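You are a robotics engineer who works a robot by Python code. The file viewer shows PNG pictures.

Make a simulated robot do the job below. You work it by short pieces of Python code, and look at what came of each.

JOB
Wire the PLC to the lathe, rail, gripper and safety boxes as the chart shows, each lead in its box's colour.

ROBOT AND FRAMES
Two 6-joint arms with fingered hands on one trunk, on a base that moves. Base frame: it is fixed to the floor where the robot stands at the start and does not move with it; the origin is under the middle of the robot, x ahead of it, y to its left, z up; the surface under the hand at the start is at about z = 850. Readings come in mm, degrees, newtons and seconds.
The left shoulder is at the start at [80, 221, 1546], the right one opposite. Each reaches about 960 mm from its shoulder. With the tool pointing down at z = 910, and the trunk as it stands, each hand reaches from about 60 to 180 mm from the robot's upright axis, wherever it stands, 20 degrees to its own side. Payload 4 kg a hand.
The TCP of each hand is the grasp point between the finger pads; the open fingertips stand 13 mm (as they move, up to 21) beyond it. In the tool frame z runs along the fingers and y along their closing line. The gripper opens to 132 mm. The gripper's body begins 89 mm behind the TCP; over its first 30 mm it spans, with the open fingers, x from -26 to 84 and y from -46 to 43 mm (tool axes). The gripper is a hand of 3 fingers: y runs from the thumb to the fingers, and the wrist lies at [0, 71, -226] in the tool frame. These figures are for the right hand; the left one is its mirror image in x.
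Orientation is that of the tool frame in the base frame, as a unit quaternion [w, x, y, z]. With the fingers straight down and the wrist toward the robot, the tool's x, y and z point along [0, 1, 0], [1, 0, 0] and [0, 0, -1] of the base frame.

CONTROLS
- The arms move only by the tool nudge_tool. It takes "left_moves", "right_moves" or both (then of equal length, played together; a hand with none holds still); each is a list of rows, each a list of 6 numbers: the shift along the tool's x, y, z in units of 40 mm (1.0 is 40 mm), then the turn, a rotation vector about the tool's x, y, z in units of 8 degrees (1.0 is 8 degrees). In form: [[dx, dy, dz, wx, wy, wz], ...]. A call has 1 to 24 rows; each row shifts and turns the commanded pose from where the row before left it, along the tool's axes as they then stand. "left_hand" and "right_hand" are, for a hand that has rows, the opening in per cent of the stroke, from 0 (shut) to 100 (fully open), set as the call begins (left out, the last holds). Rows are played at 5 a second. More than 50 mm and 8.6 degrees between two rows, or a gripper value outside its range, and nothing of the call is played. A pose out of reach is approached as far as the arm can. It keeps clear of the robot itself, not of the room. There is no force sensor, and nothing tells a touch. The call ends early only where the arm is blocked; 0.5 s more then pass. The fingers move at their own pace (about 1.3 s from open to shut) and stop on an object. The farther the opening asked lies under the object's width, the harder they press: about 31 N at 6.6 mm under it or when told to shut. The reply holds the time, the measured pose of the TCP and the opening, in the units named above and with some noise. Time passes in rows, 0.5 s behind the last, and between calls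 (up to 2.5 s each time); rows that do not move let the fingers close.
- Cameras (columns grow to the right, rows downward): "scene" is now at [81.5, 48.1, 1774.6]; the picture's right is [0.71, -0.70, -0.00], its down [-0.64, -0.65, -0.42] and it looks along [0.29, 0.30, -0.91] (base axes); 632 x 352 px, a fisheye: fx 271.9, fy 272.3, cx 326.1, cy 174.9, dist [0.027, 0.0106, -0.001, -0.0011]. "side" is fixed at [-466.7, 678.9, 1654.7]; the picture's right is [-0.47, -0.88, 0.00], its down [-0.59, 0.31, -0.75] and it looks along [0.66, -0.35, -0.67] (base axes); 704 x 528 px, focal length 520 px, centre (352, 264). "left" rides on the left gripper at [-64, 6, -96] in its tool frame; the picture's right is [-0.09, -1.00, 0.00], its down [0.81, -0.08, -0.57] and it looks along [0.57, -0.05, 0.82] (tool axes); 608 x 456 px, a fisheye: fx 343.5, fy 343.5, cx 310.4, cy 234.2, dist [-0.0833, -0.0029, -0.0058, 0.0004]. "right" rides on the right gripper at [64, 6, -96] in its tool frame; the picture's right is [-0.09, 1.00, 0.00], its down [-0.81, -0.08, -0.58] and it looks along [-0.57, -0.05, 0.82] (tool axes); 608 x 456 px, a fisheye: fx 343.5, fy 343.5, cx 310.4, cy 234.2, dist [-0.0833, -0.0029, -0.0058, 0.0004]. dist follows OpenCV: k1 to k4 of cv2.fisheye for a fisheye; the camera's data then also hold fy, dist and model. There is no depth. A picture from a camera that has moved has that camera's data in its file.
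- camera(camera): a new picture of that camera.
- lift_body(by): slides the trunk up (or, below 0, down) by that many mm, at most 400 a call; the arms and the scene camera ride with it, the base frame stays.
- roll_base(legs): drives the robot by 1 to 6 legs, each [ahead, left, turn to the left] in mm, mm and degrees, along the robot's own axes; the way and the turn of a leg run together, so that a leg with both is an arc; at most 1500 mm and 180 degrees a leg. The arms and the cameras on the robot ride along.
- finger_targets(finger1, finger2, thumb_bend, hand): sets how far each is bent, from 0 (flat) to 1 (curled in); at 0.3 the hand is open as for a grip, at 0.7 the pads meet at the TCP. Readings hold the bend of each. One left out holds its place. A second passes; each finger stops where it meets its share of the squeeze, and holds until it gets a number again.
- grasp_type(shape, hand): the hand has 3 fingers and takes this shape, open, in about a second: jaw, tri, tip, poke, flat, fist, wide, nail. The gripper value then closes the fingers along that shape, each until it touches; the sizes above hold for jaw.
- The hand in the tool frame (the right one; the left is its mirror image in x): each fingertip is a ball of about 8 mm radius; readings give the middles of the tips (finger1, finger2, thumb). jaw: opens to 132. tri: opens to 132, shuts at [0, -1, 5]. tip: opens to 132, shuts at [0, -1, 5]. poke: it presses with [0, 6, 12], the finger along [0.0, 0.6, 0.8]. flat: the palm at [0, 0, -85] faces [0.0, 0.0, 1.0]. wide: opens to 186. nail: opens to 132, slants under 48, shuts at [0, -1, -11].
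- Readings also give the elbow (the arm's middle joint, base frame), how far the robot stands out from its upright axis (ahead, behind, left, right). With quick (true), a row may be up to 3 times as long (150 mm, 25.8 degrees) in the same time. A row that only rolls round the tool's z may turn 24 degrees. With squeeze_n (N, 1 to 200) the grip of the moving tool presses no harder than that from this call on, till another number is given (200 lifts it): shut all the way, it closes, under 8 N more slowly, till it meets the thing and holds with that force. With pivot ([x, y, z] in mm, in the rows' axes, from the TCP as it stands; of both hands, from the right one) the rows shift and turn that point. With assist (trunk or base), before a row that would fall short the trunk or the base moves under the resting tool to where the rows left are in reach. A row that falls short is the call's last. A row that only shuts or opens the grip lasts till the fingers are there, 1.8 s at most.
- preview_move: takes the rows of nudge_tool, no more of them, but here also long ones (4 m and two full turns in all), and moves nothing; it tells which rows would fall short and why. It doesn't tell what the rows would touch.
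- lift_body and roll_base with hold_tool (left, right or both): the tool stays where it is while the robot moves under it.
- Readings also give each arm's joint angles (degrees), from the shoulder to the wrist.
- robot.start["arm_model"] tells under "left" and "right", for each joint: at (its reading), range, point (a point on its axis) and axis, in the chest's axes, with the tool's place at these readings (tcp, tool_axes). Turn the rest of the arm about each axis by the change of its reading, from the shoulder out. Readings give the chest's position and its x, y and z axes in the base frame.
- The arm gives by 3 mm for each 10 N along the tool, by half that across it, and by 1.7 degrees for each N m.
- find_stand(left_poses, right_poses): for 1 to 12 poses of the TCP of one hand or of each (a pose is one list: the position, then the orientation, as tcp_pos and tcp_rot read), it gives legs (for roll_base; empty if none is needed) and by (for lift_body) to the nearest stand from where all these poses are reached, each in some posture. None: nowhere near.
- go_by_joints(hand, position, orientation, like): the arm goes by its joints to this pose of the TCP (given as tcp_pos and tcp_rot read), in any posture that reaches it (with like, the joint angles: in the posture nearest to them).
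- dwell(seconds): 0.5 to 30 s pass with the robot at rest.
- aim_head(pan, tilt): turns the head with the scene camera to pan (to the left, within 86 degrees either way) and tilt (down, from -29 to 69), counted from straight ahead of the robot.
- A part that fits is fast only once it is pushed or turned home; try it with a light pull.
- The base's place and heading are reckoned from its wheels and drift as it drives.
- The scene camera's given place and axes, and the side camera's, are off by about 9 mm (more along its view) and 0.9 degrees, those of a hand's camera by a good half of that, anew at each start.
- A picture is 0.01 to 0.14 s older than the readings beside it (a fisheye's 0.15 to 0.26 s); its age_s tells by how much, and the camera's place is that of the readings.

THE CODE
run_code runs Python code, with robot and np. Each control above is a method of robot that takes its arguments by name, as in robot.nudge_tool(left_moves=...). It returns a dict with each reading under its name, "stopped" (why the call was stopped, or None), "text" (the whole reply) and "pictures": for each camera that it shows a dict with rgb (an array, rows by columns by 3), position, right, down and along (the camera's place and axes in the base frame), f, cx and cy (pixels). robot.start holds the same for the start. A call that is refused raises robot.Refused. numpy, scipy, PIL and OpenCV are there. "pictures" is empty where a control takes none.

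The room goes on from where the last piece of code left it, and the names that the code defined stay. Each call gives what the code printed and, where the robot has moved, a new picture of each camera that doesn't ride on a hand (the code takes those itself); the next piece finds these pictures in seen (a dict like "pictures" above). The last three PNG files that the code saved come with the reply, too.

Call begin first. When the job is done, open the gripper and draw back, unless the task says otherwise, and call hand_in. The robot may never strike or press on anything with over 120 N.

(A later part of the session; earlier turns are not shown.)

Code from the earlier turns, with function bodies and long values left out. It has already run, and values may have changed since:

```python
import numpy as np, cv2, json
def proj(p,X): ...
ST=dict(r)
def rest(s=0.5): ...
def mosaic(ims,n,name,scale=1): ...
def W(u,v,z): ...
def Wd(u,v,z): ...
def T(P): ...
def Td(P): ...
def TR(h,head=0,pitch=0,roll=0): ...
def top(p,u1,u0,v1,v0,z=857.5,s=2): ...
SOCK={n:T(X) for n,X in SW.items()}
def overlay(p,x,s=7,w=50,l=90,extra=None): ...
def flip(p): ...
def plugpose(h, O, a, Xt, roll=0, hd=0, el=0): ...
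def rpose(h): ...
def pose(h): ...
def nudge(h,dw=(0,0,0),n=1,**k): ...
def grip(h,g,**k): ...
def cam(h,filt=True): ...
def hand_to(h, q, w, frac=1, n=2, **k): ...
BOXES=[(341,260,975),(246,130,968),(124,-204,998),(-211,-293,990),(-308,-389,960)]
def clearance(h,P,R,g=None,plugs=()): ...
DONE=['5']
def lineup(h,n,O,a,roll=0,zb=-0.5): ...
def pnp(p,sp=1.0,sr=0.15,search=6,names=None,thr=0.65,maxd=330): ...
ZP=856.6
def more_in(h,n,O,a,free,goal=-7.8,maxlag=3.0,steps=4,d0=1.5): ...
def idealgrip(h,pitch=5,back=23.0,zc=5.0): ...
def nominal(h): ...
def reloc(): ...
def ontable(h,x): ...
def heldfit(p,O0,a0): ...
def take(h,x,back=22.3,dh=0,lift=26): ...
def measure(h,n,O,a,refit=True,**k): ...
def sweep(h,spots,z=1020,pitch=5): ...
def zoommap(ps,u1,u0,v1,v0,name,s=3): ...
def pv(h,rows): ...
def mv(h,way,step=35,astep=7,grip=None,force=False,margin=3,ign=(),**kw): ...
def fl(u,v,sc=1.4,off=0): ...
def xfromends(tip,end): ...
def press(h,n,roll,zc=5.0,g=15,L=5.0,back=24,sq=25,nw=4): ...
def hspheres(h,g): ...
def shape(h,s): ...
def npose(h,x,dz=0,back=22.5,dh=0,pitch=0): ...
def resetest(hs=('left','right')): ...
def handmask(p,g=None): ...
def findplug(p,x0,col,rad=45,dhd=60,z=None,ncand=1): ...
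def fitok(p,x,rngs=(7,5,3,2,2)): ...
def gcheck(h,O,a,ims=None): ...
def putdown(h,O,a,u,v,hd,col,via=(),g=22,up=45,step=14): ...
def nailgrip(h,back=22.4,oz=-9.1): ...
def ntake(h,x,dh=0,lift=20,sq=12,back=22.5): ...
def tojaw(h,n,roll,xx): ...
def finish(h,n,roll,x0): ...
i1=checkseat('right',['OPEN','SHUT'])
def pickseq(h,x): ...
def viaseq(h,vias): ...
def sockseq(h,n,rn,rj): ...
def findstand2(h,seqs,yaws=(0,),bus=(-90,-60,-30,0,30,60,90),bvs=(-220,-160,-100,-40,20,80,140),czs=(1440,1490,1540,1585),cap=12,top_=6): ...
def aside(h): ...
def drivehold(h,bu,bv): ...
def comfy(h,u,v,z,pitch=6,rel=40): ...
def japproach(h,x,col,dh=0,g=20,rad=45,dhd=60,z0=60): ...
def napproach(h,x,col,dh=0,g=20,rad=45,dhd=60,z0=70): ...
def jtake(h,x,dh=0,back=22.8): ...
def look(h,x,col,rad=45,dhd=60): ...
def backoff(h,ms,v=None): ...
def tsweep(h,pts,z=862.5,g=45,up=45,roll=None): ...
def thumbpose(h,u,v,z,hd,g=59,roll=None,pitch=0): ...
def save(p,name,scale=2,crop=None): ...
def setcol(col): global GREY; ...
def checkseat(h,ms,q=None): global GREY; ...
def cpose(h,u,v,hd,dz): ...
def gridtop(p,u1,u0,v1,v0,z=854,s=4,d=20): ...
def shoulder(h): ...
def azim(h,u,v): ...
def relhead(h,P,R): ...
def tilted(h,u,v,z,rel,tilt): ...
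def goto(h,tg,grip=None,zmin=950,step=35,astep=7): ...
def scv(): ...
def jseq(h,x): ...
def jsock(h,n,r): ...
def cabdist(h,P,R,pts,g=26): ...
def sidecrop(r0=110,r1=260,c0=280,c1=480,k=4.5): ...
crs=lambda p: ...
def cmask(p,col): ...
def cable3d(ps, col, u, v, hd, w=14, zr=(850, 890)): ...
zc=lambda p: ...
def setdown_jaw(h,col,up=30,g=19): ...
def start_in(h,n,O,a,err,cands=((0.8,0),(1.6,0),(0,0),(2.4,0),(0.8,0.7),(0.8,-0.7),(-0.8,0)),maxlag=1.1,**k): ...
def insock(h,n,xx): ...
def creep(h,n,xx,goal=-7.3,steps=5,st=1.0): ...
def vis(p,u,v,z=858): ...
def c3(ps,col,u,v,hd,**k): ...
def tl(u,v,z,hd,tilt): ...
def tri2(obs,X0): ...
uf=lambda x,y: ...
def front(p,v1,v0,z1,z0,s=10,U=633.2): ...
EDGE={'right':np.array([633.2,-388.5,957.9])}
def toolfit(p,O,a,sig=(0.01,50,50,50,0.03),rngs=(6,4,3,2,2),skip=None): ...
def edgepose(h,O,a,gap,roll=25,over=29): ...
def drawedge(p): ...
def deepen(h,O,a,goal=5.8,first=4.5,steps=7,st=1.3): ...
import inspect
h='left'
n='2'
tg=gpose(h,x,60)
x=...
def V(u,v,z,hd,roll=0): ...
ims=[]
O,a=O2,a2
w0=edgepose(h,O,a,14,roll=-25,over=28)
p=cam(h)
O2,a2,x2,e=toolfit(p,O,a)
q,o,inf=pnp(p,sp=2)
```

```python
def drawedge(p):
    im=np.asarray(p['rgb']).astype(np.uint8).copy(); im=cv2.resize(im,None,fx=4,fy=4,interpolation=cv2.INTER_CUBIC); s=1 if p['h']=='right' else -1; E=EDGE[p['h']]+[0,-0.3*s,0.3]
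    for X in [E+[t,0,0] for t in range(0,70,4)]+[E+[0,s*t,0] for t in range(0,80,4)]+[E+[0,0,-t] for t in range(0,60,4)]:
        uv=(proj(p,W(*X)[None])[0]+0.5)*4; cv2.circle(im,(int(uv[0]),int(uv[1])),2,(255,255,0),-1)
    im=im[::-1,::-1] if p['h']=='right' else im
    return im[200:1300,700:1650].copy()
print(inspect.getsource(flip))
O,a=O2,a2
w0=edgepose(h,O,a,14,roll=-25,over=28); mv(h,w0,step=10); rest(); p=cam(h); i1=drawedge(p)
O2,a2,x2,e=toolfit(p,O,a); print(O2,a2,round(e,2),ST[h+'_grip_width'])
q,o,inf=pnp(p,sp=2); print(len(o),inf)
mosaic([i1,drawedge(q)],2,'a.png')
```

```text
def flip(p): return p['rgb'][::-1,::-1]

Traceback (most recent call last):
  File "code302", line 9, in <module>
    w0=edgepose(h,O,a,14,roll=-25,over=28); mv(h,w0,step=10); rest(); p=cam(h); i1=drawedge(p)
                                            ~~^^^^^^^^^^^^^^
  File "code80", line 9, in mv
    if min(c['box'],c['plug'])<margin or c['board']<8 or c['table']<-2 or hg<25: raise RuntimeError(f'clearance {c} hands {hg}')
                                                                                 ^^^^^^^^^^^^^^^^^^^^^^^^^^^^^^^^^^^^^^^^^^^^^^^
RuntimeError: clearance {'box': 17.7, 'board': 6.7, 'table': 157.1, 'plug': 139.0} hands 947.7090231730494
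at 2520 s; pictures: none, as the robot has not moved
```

```python
def drawedge(p):
    im=np.asarray(p['rgb']).astype(np.uint8).copy(); im=cv2.resize(im,None,fx=4,fy=4,interpolation=cv2.INTER_CUBIC); s=1 if p['h']=='right' else -1; E=EDGE[p['h']]+[0,-0.3*s,0.3]
    for X in [E+[t,0,0] for t in range(0,70,4)]+[E+[0,s*t,0] for t in range(0,80,4)]+[E+[0,0,-t] for t in range(0,60,4)]:
        uv=(proj(p,W(*X)[None])[0]+0.5)*4; cv2.circle(im,(int(uv[0]),int(uv[1])),2,(255,255,0),-1)
    return im[::-1,::-1][300:1400,700:1650].copy()
w0=edgepose(h,O,a,14,roll=-25,over=25.5); mv(h,w0,step=10); rest(); p=cam(h); i1=drawedge(p)
O2,a2,x2,e=toolfit(p,O,a); print(O2,a2,round(e,2),ST[h+'_grip_width'])
q,o,inf=pnp(p,sp=2); print(len(o),inf)
mosaic([i1,drawedge(q)],2,'a.png')
```

```text
[20.24 -4.75  9.2 ] [ 1.   -0.08  0.03] 0.55 10.2
9 {'d': array([-0.09,  0.15, -0.41]), 'r': array([0.03, 0.08, 0.13]), 'rms': 0.13, 'sd': array([0.23, 0.23, 0.2 ])}
at 2522 s; pictures: scene, side, a.png
```

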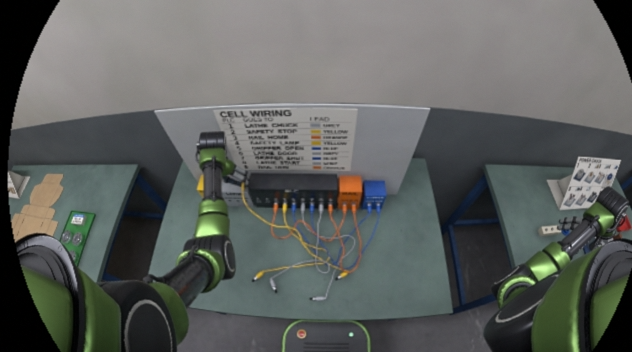

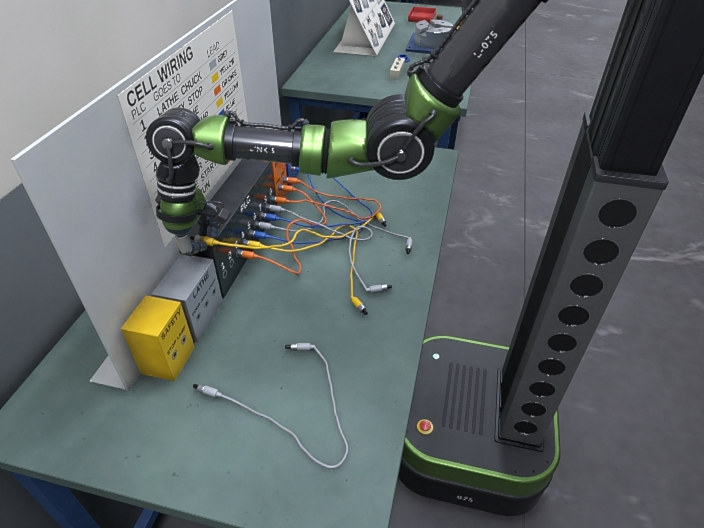

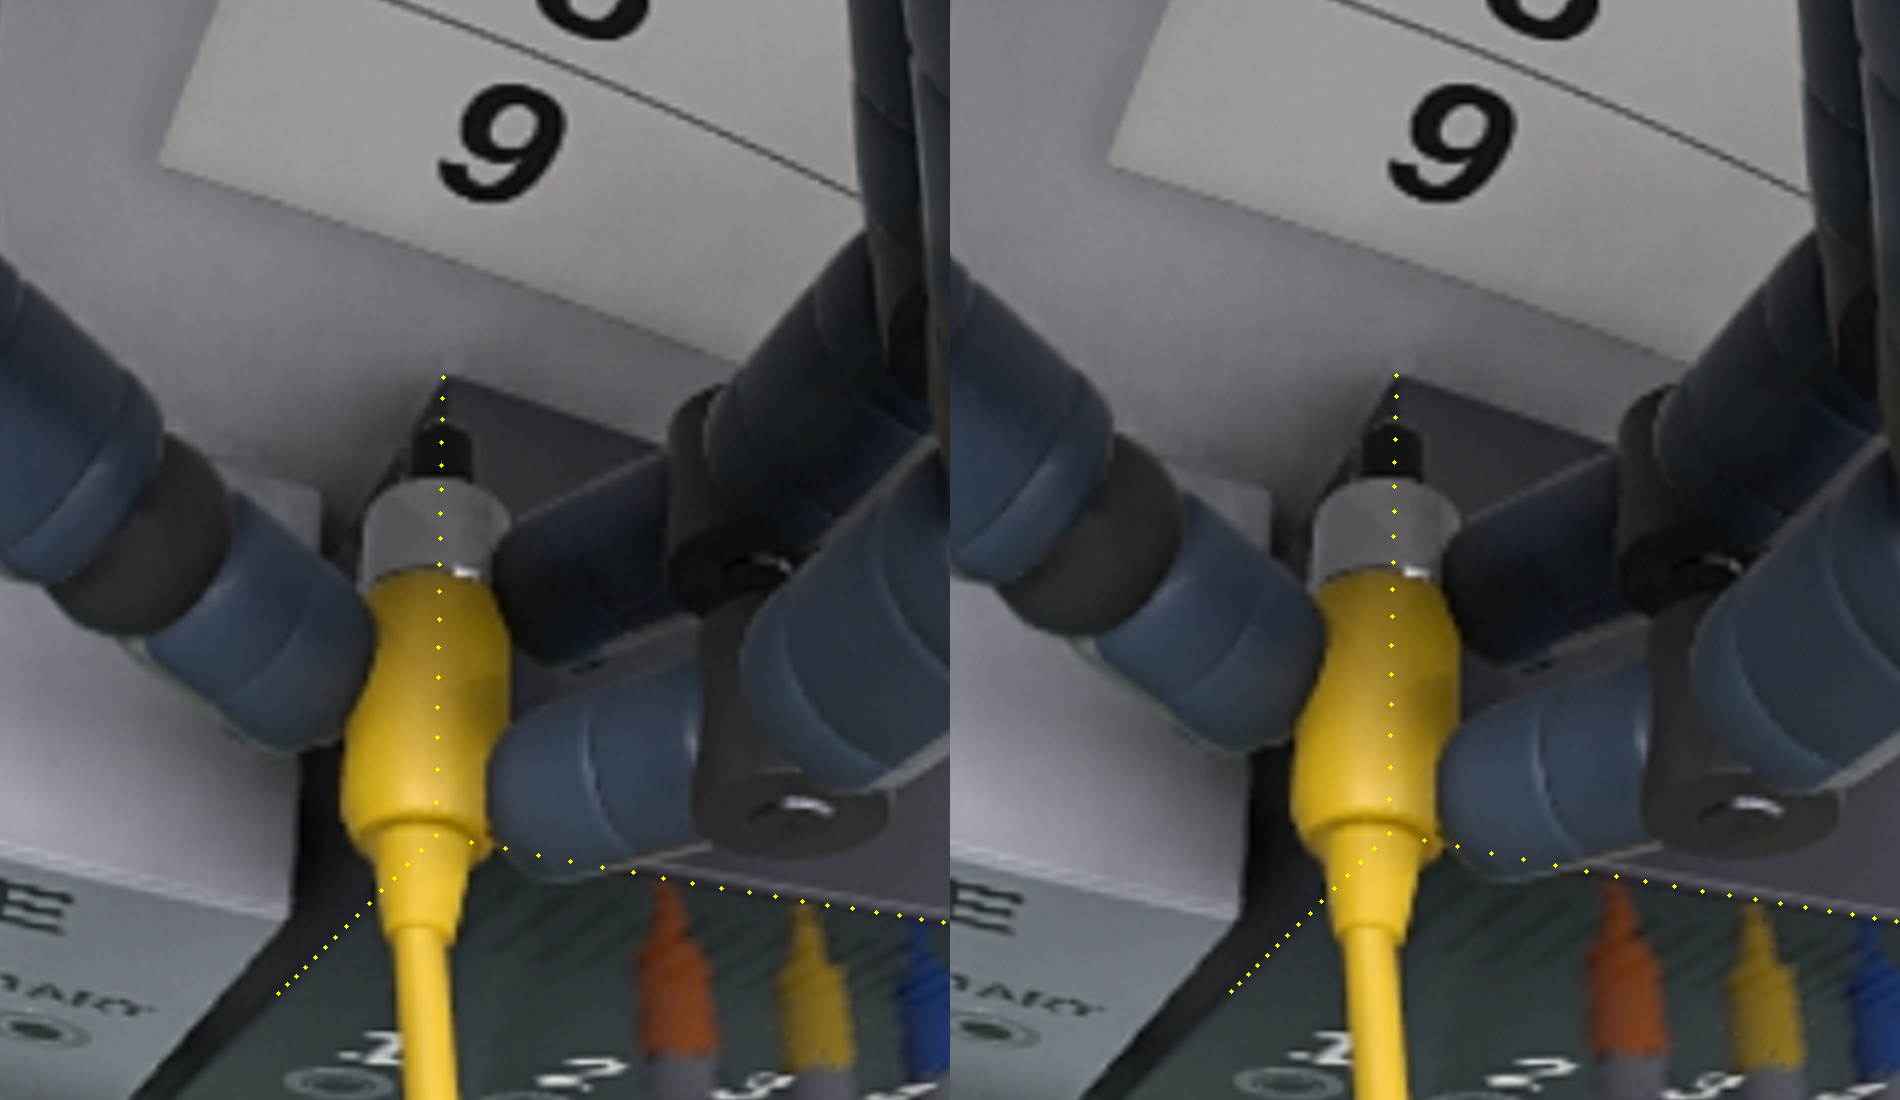

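```python
O,a=O2,a2; O[2]=9.0
mv(h,edgepose(h,O,a,5,roll=-25,over=25.5),step=4,margin=1); rest()
O2,a2,dn,tot,ims=deepen(h,O,a,goal=6.5,first=5,steps=8,st=1.2)
mosaic(ims,5,'a.png')
```

```text
start [20.08 -4.62  9.  ] [ 1.   -0.09  0.02] 0.48
 5.0 O [20.08 -5.13  8.93] a [ 0.99 -0.1   0.03] e 0.63 lag -0.1 w 10.1
 6.2 O [20.08 -5.16  8.84] a [ 0.99 -0.1   0.03] e 0.68 lag -1.1 w 10.0
 7.4 O [20.08 -4.4   8.71] a [ 1.   -0.09  0.03] e 0.58 lag -2.1 w 10.2
 8.6 O [20.08 -5.12  8.58] a [ 0.99 -0.1   0.03] e 0.61 lag -3.0 w 10.3
 9.8 O [20.09 -4.35  8.19] a [ 1.   -0.09  0.03] e 0.55 lag -4.0 w 10.4
 11.0 O [20.09 -5.14  7.89] a [ 0.99 -0.1   0.03] e 0.63 lag -5.6 w 10.8
 12.2 O [20.09 -5.1   7.85] a [ 0.99 -0.1   0.03] e 0.61 lag -6.6 w 11.1
at 2532 s; pictures: scene, side, a.png
```

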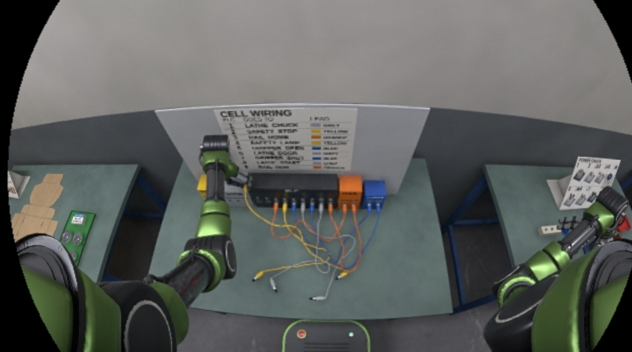

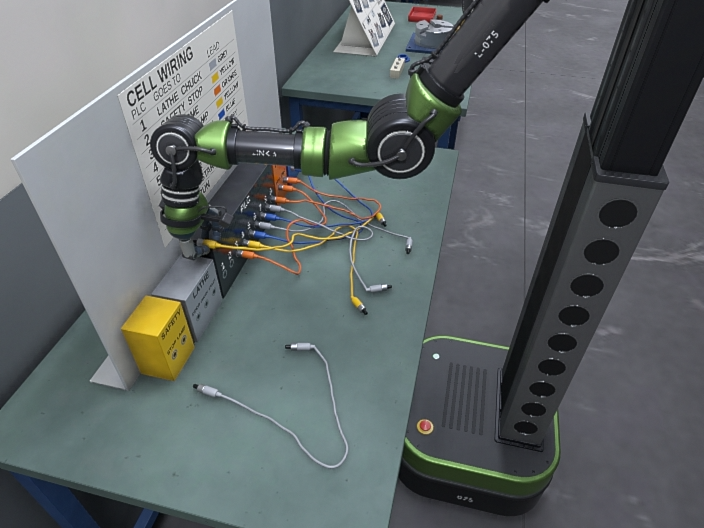

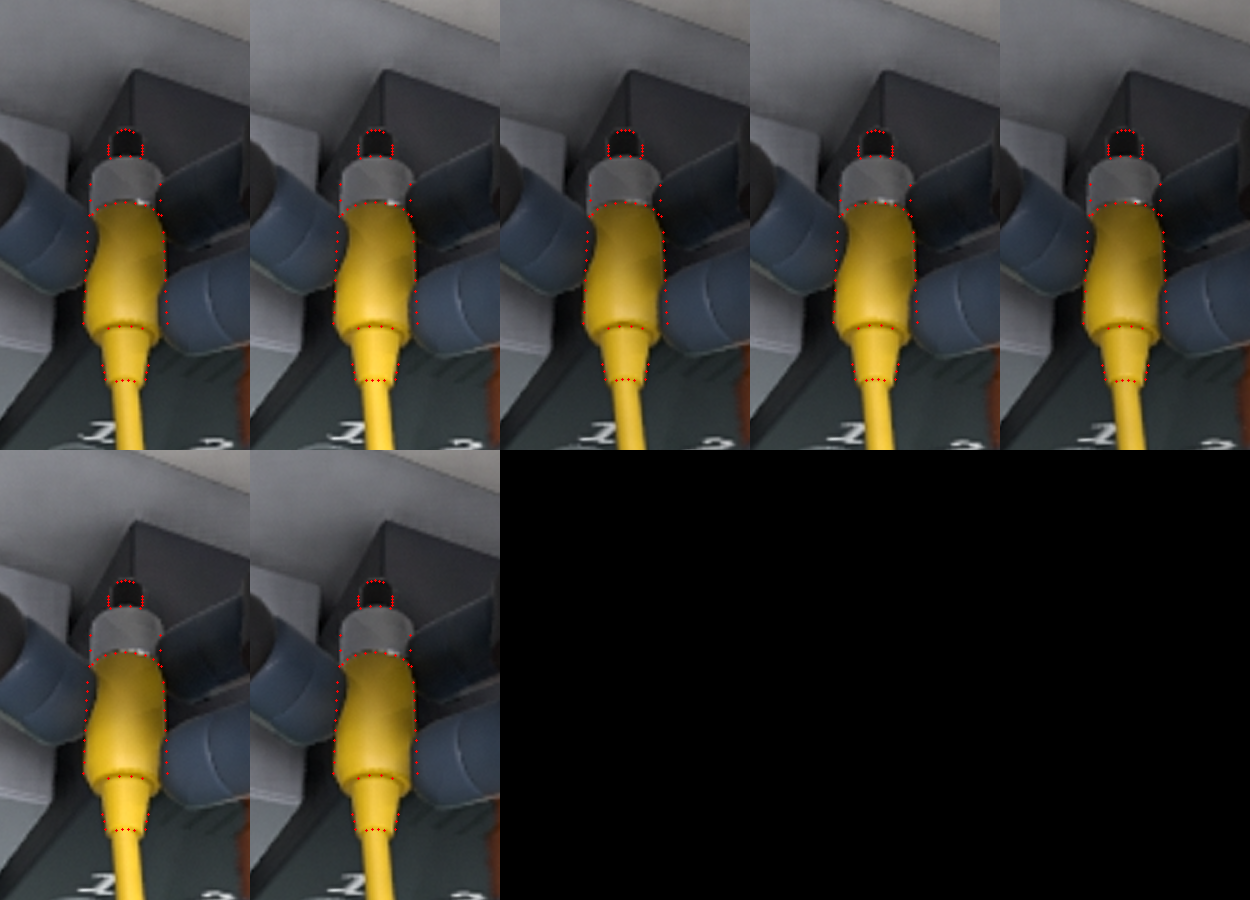

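```python
O,a=O2,a2; ims=[]
def dstate():
    global O,a
    rest(); p=cam(h); O,a,x_,e=toolfit(p,O-[0,0,0.3],a,sig=(0.05,50,50,50,0.02)); lag=(Td(rpose(h)[0]-pose(h)[0]))@dn
    print('O',O,'a',a,'e %.2f'%e,'lag %.1f'%lag,'w',ST[h+'_grip_width'],ST[h+'_fingertips']); ims.append(overlay(p,x_,s=6)); return lag
nudge(h,-dn*1.6,n=2,contact=True); dstate()
grip(h,0,squeeze_n=3.5); dstate(); rest(1); dstate()
mosaic(ims,5,'a.png')
```

```text
O [20.09 -5.12  7.95] a [ 0.99 -0.1   0.03] e 0.60 lag -5.1 w 11.1 [[-12.5, 12.4, 4.2], [11.8, 9.5, 5.8], [-0.3, -15.1, 3.6]]
code269:4: RuntimeWarning: invalid value encountered in sqrt
  def pa(y): return p['P']+p['R']@y[:3],p['R']@np.array([s*np.sqrt(1-y[3]**2-y[4]**2),y[3],y[4]])
O [20.09 -6.18  4.86] a [ 0.99 -0.1   0.04] e 0.57 lag 0.1 w 10.3 [[-11.5, 13.4, 5.5], [10.9, 9.5, 5.0], [0.0, -17.0, 4.7]]
O [20.09 -6.29  4.76] a [ 0.99 -0.12  0.04] e 0.41 lag -0.0 w 10.2 [[-11.5, 13.4, 5.5], [12.0, 10.0, 5.8], [0.1, -17.2, 3.3]]
at 2537 s; pictures: scene, side, a.png
```

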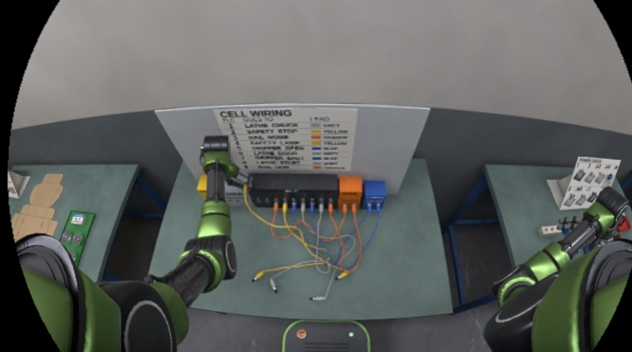

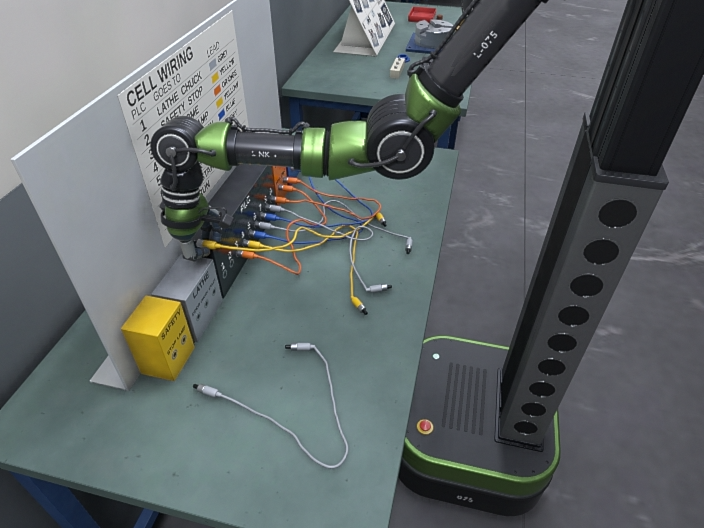

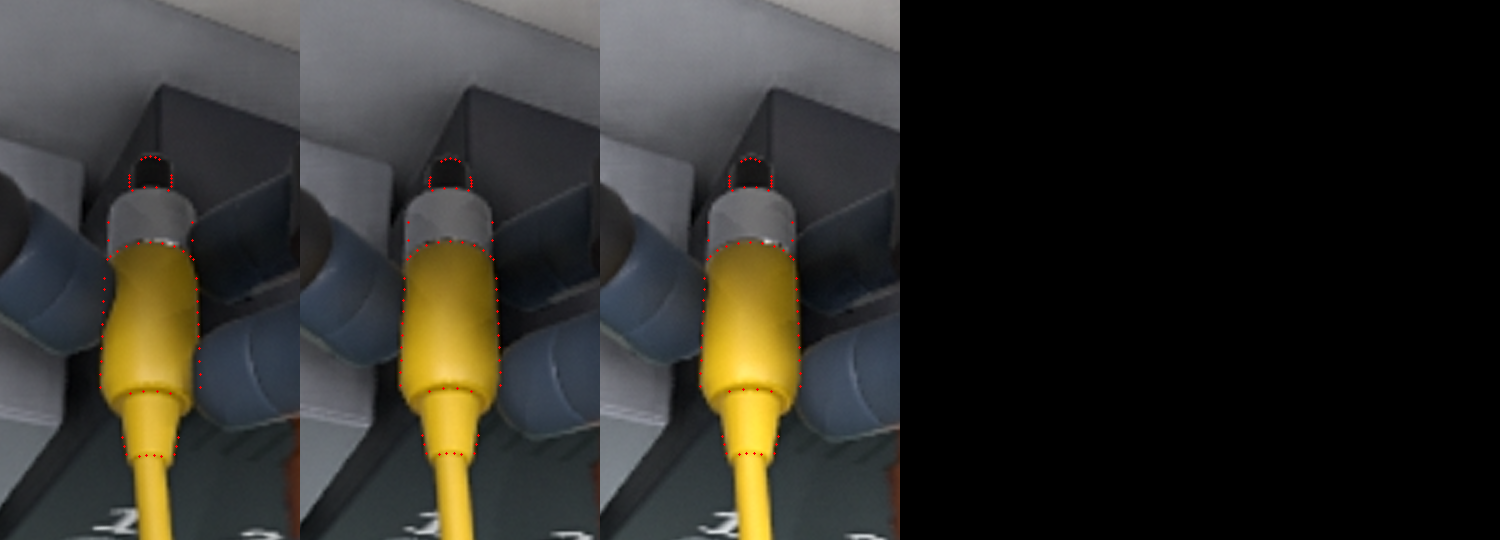

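```python
grip(h,0,squeeze_n=18); rest(); nudge(h,-dn*14,n=3,contact=True); resetest([h]); rest(); ims=[]
nudge(h,(-45,0,0),n=4); rest()
for sig in ((0.05,50,50,50,0.05),(50,50,50,50,50)):
    p=cam(h); O2,a2,x2,e=toolfit(p,O,a,sig=sig,skip=()); print(O2,a2,round(e,2),ST[h+'_grip_width']); ims.append(overlay(p,x2))
print(ST[h+'_fingertips'])
mosaic(ims,5,'a.png')
```

```text
[20.09 -3.92  3.62] [ 0.99 -0.1   0.04] 0.74 11.3
[20.41 -3.96  3.94] [ 0.99 -0.1   0.03] 0.73 11.3
[[-11.5, 13.4, 5.5], [12.0, 10.0, 5.8], [0.8, -14.2, 3.1]]
at 2541 s; pictures: scene, side, a.png
```

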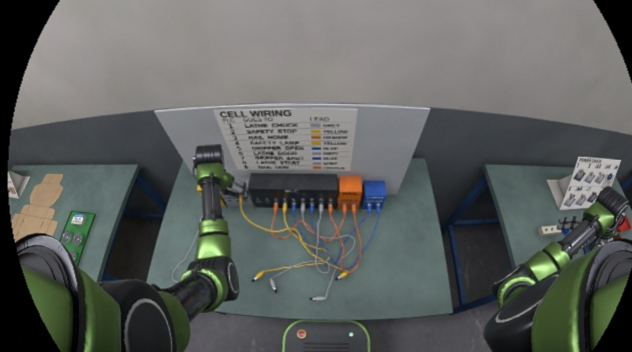

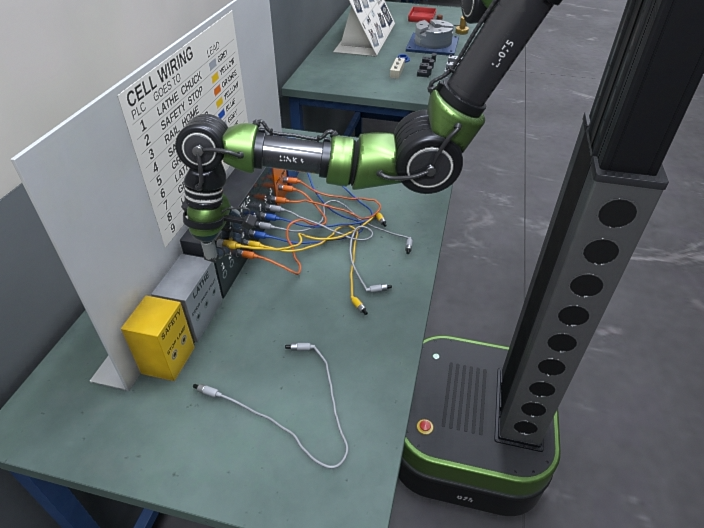

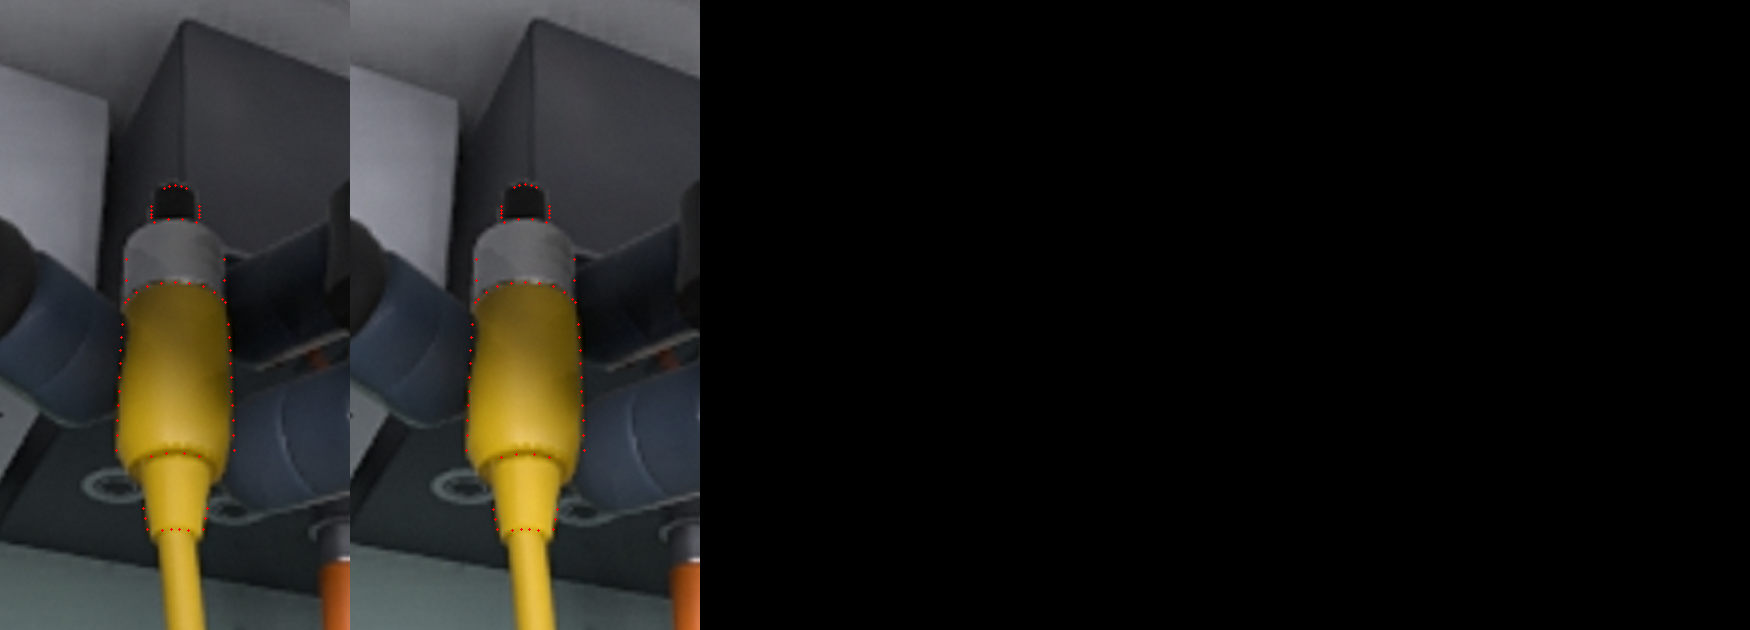

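```python
O=np.array([20.4,-3.95,4.0]); a=np.array([0.9945,-0.098,0.035]); a/=np.linalg.norm(a)
def worst(h,P,R,g=12):
    S=hspheres(h,g); C=T(P+S[:,:3]@R.T); r=S[:,3]; d=np.full(len(C),1e3)
    for v1,v0,zt in BOXES:
        d=np.minimum(d,np.linalg.norm(np.stack([np.maximum(633.2-C[:,0],0),np.maximum(np.maximum(C[:,1]-v1,v0-C[:,1]),0),np.maximum(C[:,2]-zt,0)]),axis=0)-r)
    i=np.argsort(d)[:3]; return [(round(float(d[k]),1),S[k].round(0).tolist(),C[k].round(0).tolist()) for k in i]
for roll in (-19,-22,-25):
    print(roll,{k:round(float(v),1) for k,v in clearance(h,*plugpose(h,O,a,SOCK['2']+[-6,0,0],roll),12,DONE).items()},worst(h,*plugpose(h,O,a,SOCK['2']+[-6,0,0],roll))[0])
    for pi in (5,7,9):
        w=plugpose(h,*idealgrip(h,pi),SOCK['2'],roll,hd=-1.5); print('   ',pi,{k:round(float(v),1) for k,v in clearance(h,*w,12,DONE).items()},worst(h,*w)[:2])
```

```text
-19 {'box': -4.1, 'board': 41.5, 'table': 35.9, 'plug': 2.1} (-4.1, [35.0, -10.0, -106.0, 9.0], [638.0, 106.0, 1003.0])
    5 {'box': -2.5, 'board': 42.7, 'table': 37.0, 'plug': 4.8} [(-2.5, [35.0, -10.0, -106.0, 9.0], [637.0, 111.0, 1004.0]), (2.9, [12.0, 14.0, 5.0, 8.0], [622.0, 52.0, 906.0])]
    7 {'box': -1.7, 'board': 50.8, 'table': 37.0, 'plug': 4.4} [(-1.7, [35.0, -10.0, -106.0, 9.0], [633.0, 112.0, 1005.0]), (2.9, [12.0, 14.0, 5.0, 8.0], [622.0, 52.0, 906.0])]
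    9 {'box': 0.1, 'board': 58.7, 'table': 37.0, 'plug': 4.1} [(0.1, [35.0, -10.0, -106.0, 9.0], [629.0, 112.0, 1006.0]), (3.0, [12.0, 14.0, 5.0, 8.0], [622.0, 53.0, 907.0])]
-22 {'box': -6.3, 'board': 41.5, 'table': 35.3, 'plug': 3.2} (-6.3, [35.0, -10.0, -106.0, 9.0], [638.0, 111.0, 1001.0])
    5 {'box': -5.1, 'board': 42.4, 'table': 36.3, 'plug': 5.7} [(-5.1, [35.0, -10.0, -106.0, 9.0], [637.0, 117.0, 1002.0]), (2.9, [12.0, 14.0, 5.0, 8.0], [622.0, 53.0, 907.0])]
    7 {'box': -4.3, 'board': 50.4, 'table': 36.3, 'plug': 5.3} [(-4.3, [35.0, -10.0, -106.0, 9.0], [633.0, 117.0, 1003.0]), (2.9, [12.0, 14.0, 5.0, 8.0], [622.0, 53.0, 907.0])]
    9 {'box': -2.1, 'board': 58.4, 'table': 36.3, 'plug': 5.0} [(-2.1, [35.0, -10.0, -106.0, 9.0], [629.0, 117.0, 1003.0]), (3.0, [12.0, 14.0, 5.0, 8.0], [622.0, 53.0, 907.0])]
-25 {'box': -8.9, 'board': 41.5, 'table': 34.7, 'plug': 4.2} (-8.9, [35.0, -10.0, -106.0, 9.0], [638.0, 116.0, 998.0])
    5 {'box': -7.9, 'board': 42.1, 'table': 35.6, 'plug': 6.6} [(-7.9, [35.0, -10.0, -106.0, 9.0], [637.0, 122.0, 999.0]), (2.9, [12.0, 14.0, 5.0, 8.0], [622.0, 53.0, 907.0])]
    7 {'box': -7.1, 'board': 50.1, 'table': 35.6, 'plug': 6.3} [(-7.1, [35.0, -10.0, -106.0, 9.0], [633.0, 122.0, 1000.0]), (2.9, [12.0, 14.0, 5.0, 8.0], [622.0, 53.0, 908.0])]
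    9 {'box': -4.1, 'board': 58.1, 'table': 35.6, 'plug': 5.9} [(-4.1, [35.0, -10.0, -106.0, 9.0], [629.0, 123.0, 1000.0]), (3.0, [12.0, 14.0, 5.0, 8.0], [622.0, 53.0, 908.0])]
at 2541 s; pictures: none, as the robot has not moved
```

```python
roll=-17
mv(h,[V(585,100,960,0,-20),plugpose(h,O,a,SOCK[n]+[-62,6,14],roll)],step=18,astep=4); rest()
q,x,err,O,a,ims=lineup(h,n,O,a,roll,zb=0.1); print(err,O,a); mosaic(ims,3,'a.png')
```

```text
2 err [-42.52   0.35  -0.04  -0.73   0.07] O [20.65 -4.1   3.97] a [-0.09  0.04] e 0.24 ['DOOR', 'CHUCK', '1', '2', 'tDOOR', 'tCHUCK', 't1', 't2', 't3', 't6', 't7', 't8', 't9', 'tLATHEa'] (array([-0.43, -0.23, -0.07]), 0.11, array([0.09, 0.09, 0.18])) w 11.6
2 err [-26.35   0.02  -0.01   0.26  -0.11] O [20.64 -4.1   3.97] a [-0.09  0.04] e 0.23 ['CHUCK', '1', '2', 'tCHUCK', 't1', 't2', 't3', 't6', 't7', 't8', 't9', 'tLATHEa', 'tLATHEb'] (array([-0.35,  0.06, -0.04]), 0.14, array([0.08, 0.09, 0.13])) w 11.6
2 err [-16.75   1.32  -0.15   0.28  -0.08] O [20.17 -5.01  3.67] a [-0.09  0.04] e 0.31 ['CHUCK', 'tCHUCK', 't1', 't2', 't5', 't6', 't7', 't8', 't9', 'tLATHEb'] (array([-0.21, -0.24, -0.08]), 0.09, array([0.08, 0.11, 0.11])) w 11.4
2 err [-16.37   0.33   0.24   0.21  -0.04] O [20.17 -4.97  3.68] a [-0.09  0.04] e 0.28 ['CHUCK', 'tCHUCK', 't1', 't2', 't5', 't6', 't7', 't8', 't9', 'tLATHEb'] (array([ 0.27,  0.15, -0.05]), 0.1, array([0.08, 0.1 , 0.12])) w 10.6
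[-16.37   0.33   0.24   0.21  -0.04] [20.17 -4.97  3.68] [ 1.   -0.09  0.04]
at 2549 s; pictures: scene, side, a.png
```

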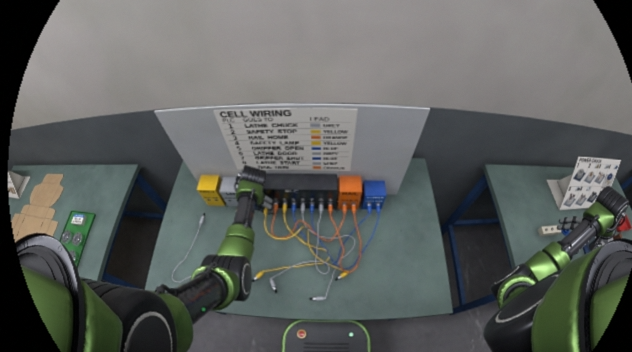

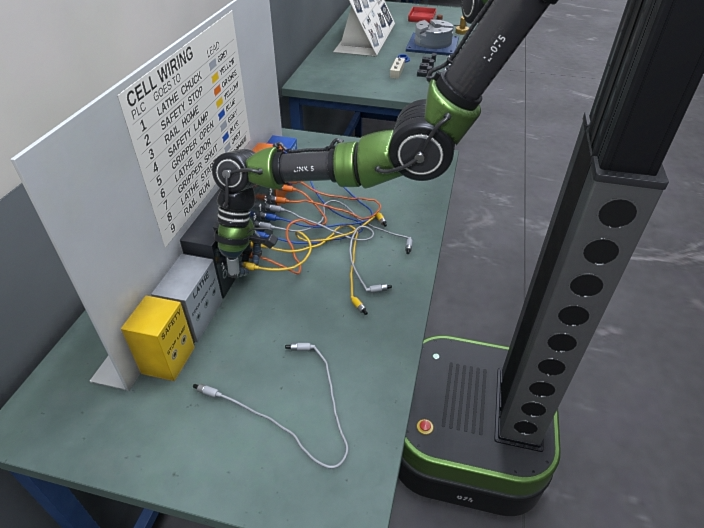

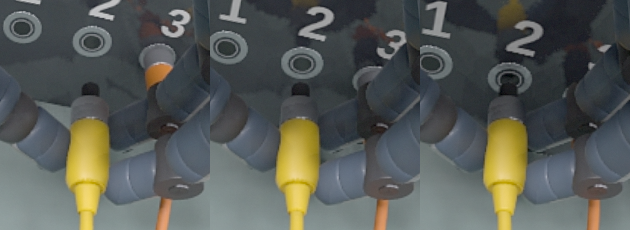

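```python
roll=-20
w=plugpose(h,O,a,SOCK[n]+[-19,0,0],roll,el=2.5)
for du in (-17,-12,-7):
    ww=plugpose(h,O,a,SOCK[n]+[du,0,0],roll,el=2.5); print(du,{k:round(float(v),1) for k,v in clearance(h,*ww,12,DONE).items()})
hand_to(h,q,w,n=3,contact=True); rest(); q,x,err,O,a=measure(h,n,O,a,sp=2); print(ST[h+'_fingertips'])
save(cv2.resize(np.asarray(flip(q))[90:330,170:460].astype(np.uint8),None,fx=4,fy=4,interpolation=cv2.INTER_CUBIC),'a.png',1)
```

```text
-17 {'box': 2.4, 'board': 62.8, 'table': 35.0, 'plug': 1.3}
-12 {'box': -1.8, 'board': 57.8, 'table': 35.0, 'plug': 1.3}
-7 {'box': -4.2, 'board': 52.8, 'table': 35.0, 'plug': 1.3}
2 err [-18.94  -0.56   0.12   0.05   2.48] O [20.31 -4.96  3.7 ] a [-0.09  0.04] e 0.26 ['CHUCK', 'tCHUCK', 't1', 't2', 't6', 't7', 't8', 't9', 'tLATHEb'] (array([ 0.14, -0.32, -0.07]), 0.1, array([0.09, 0.11, 0.13])) w 10.6
[[-11.7, 12.3, 3.7], [12.0, 10.1, 5.2], [-0.1, -14.8, 4.5]]
at 2551 s; pictures: scene, side, a.png
```

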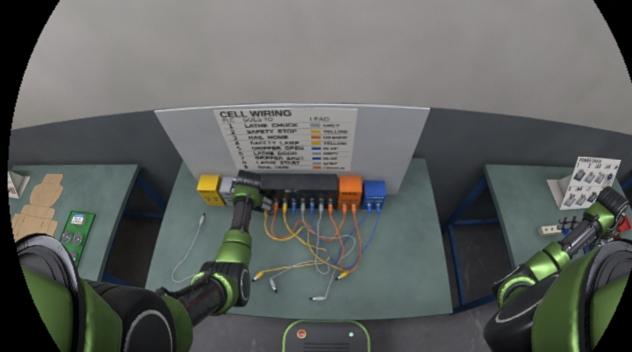

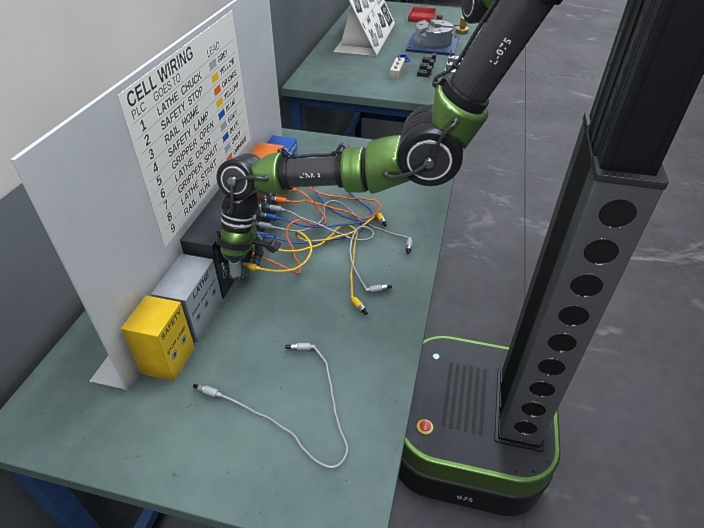

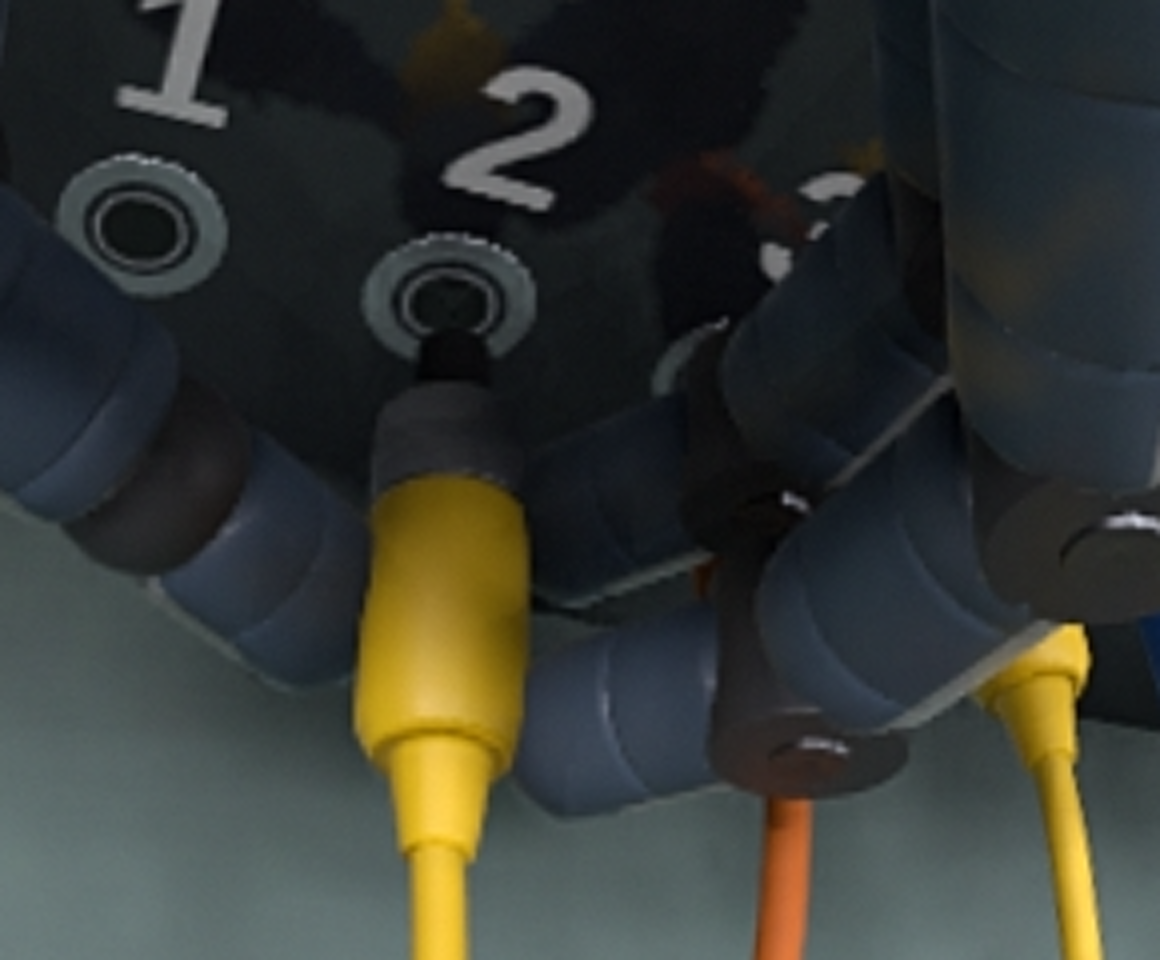

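```python
q,x,err,O,a,im2,free=start_in(h,n,O,a,err,cands=((0.1,0),(0.9,0),(-0.7,0),(1.7,0),(-1.5,0),(0.1,0.7),(0.1,-0.7)),maxlag=1.6)
print(err); mosaic(im2[-8:],4,'a.png')
```

```text
try 0.1 0
2 err [-16.85   0.65  -0.11   0.06   2.49] O [20.27 -4.96  3.69] a [-0.09  0.04] e 0.25 ['CHUCK', 'tCHUCK', 't1', 't2', 't5', 't6', 't7', 't8', 't9', 'tLATHEb'] (array([-0.28,  0.23,  0.03]), 0.1, array([0.09, 0.1 , 0.12])) w 10.6
2 err [-15.86  -0.6    0.02   0.1    2.53] O [20.24 -4.99  3.68] a [-0.09  0.04] e 0.25 ['CHUCK', 'tCHUCK', 't1', 't2', 't6', 't7', 't8', 't9', 'tLATHEb'] (array([-0.63, -0.56, -0.35]), 0.1, array([0.09, 0.11, 0.12])) w 10.6
2 err [-16.54   0.18  -0.17  -0.07   2.51] O [20.38 -4.73  3.79] a [-0.09  0.04] e 0.23 ['CHUCK', 'tCHUCK', 't1', 't2', 't5', 't6', 't7', 't8', 't9', 'tLATHEb'] (array([-0.4 , -0.38, -0.48]), 0.1, array([0.09, 0.11, 0.12])) w 11.0
2 err [-14.39   0.29   0.22  -0.09   2.5 ] O [20.4  -4.72  3.79] a [-0.09  0.04] e 0.22 ['CHUCK', 'tCHUCK', 't1', 't2', 't5', 't6', 't7', 't8', 't9', 'tLATHEb'] (array([-0.43, -0.4 ,  0.  ]), 0.1, array([0.08, 0.1 , 0.12])) w 11.0
    lag [ 0.    0.13  0.4  -0.01 -0.01]
2 err [-12.45   0.38   0.02  -0.04   2.52] O [20.39 -4.74  3.79] a [-0.09  0.04] e 0.69 ['CHUCK', 'tCHUCK', 't1', 't2', 't5', 't6', 't7', 't8', 't9', 'tLATHEb'] (array([0.44, 0.17, 0.01]), 0.09, array([0.08, 0.1 , 0.11])) w 11.0
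    lag [ 0.74  0.19  0.19 -0.    0.01]
2 err [-11.36   0.41   0.44  -0.1    2.51] O [20.45 -4.71  3.8 ] a [-0.09  0.04] e 0.32 ['CHUCK', 'tCHUCK', 't1', 't2', 't5', 't6', 't7', 't8', 't9', 'tLATHEb'] (array([0.08, 0.14, 0.23]), 0.09, array([0.08, 0.1 , 0.11])) w 11.0
    lag [ 0.57  0.27  0.61 -0.01  0.  ]
2 err [-10.68   0.5    0.64  -0.14   2.48] O [20.33 -4.68  3.8 ] a [-0.09  0.04] e 0.60 ['CHUCK', 'tCHUCK', 't1', 't2', 't5', 't6', 't7', 't8', 't9', 'tLATHEb'] (array([0.18, 0.11, 0.08]), 0.09, array([0.08, 0.1 , 0.11])) w 11.0
    lag [ 0.19  0.37  0.81 -0.01 -0.03]
[-10.68   0.5    0.64  -0.14   2.48]
at 2560 s; pictures: scene, side, a.png
```

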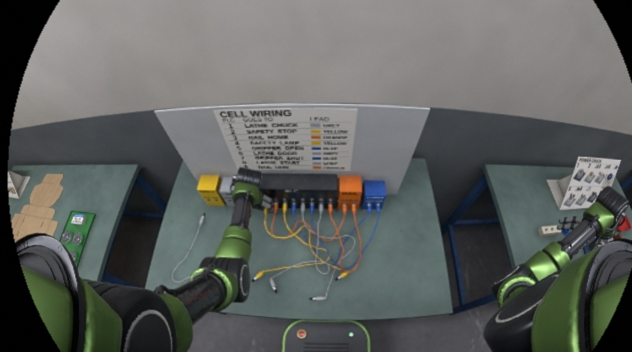

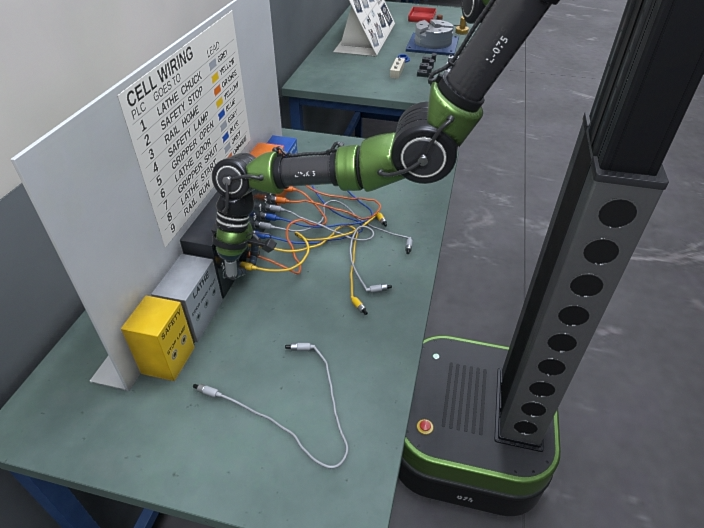

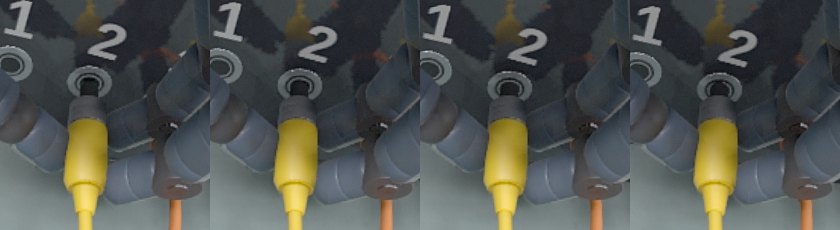

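```python
q,x,err,d,im3=more_in(h,n,O,a,free,goal=-6.6,maxlag=3.0,steps=5,d0=1.5); print(err,d); mosaic(im3,5,'a.png')
```

```text
2 err [-9.18  0.28 -0.11 -0.36  2.44] O [20.57 -4.56  3.87] a [-0.09  0.04] e 0.34 ['CHUCK', 'START', 'tCHUCK', 't1', 't2', 't5', 't6', 't7', 't8', 't9', 'tLATHEb'] (array([ 0.05, -0.17, -0.47]), 0.16, array([0.09, 0.1 , 0.11])) w 10.9
    lag [-0.05  0.3   0.07 -0.02 -0.08]
2 err [-8.77  0.24 -0.01 -0.49  2.41] O [20.41 -4.47  3.89] a [-0.08  0.04] e 0.33 ['CHUCK', 'START', 'tCHUCK', 't1', 't2', 't5', 't6', 't7', 't8', 't9', 'tLATHEb'] (array([-0.59,  0.16, -0.17]), 0.12, array([0.08, 0.1 , 0.11])) w 10.9
    lag [-0.98  0.35  0.17 -0.02 -0.1 ]
2 err [-7.65  0.14 -0.9  -0.5   2.36] O [20.44 -4.44  3.9 ] a [-0.08  0.04] e 0.52 ['CHUCK', 'START', 'tCHUCK', 't1', 't2', 't5', 't6', 't7', 't8', 't9', 'tLATHEb'] (array([-0.94,  0.03, -0.84]), 0.09, array([0.07, 0.09, 0.1 ])) w 11.0
    lag [-1.38  0.27 -0.72 -0.02 -0.15]
2 err [-5.83  0.23 -0.75 -0.3   2.42] O [20.47 -4.54  3.87] a [-0.09  0.04] e 0.65 ['CHUCK', 'START', 'tCHUCK', 't1', 't2', 't5', 't6', 't7', 't8', 't9', 'tLATHEb'] (array([-0.82,  0.2 , -0.38]), 0.09, array([0.07, 0.09, 0.09])) w 11.0
    lag [-1.1   0.26 -0.57 -0.   -0.09]
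[-5.83  0.23 -0.75 -0.3   2.42] [-1.1   0.26 -0.57 -0.   -0.09]
at 2565 s; pictures: scene, side, a.png
```

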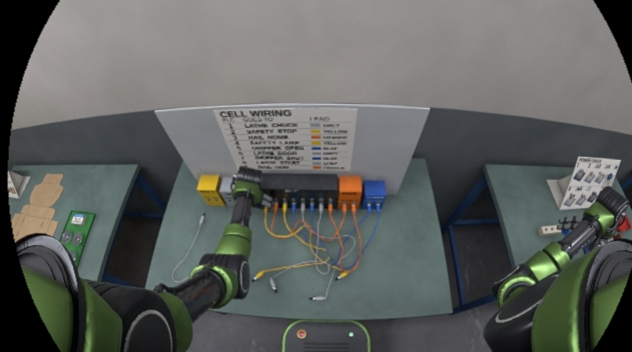

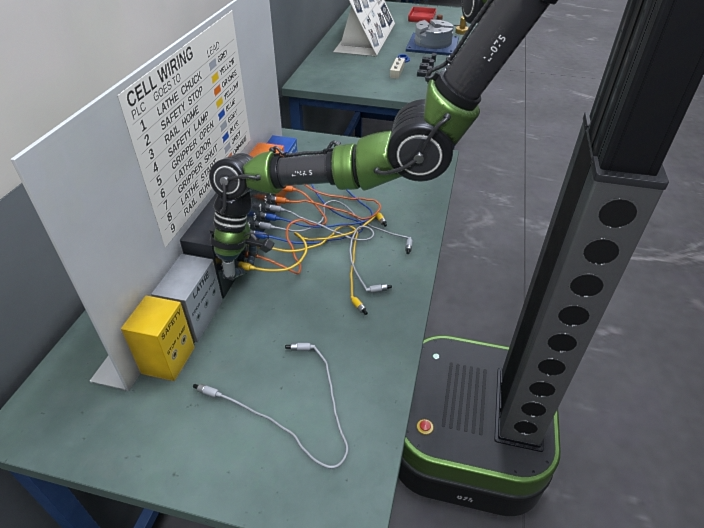

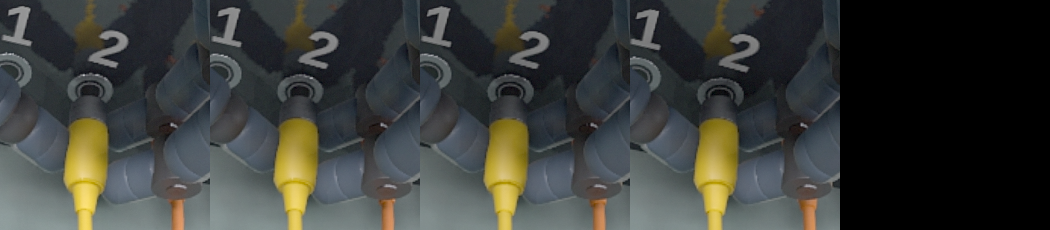

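```python
nudge(h,(min(0,d[0]+0.3),d[1]*.7,d[2]*.7),contact=True); rest(); q,o,inf=pnp(cam(h),sp=2)
for g in (12,17,21):
    print(g,round(clearance(h,q['P'],q['R'],g,DONE)['plug'],1),[round(clearance(h,*plugpose(h,*idealgrip(h),SOCK[n]+[-6,0,0],r,hd=-1.5,el=2),g,DONE)['plug'],1) for r in (-19,-21,-23)])
```

```text
12 1.4 [np.float64(5.2), np.float64(5.7), np.float64(6.3)]
17 0.2 [np.float64(3.8), np.float64(4.4), np.float64(5.0)]
21 -1.0 [np.float64(2.8), np.float64(3.5), np.float64(4.0)]
at 2565 s; pictures: scene, side
```

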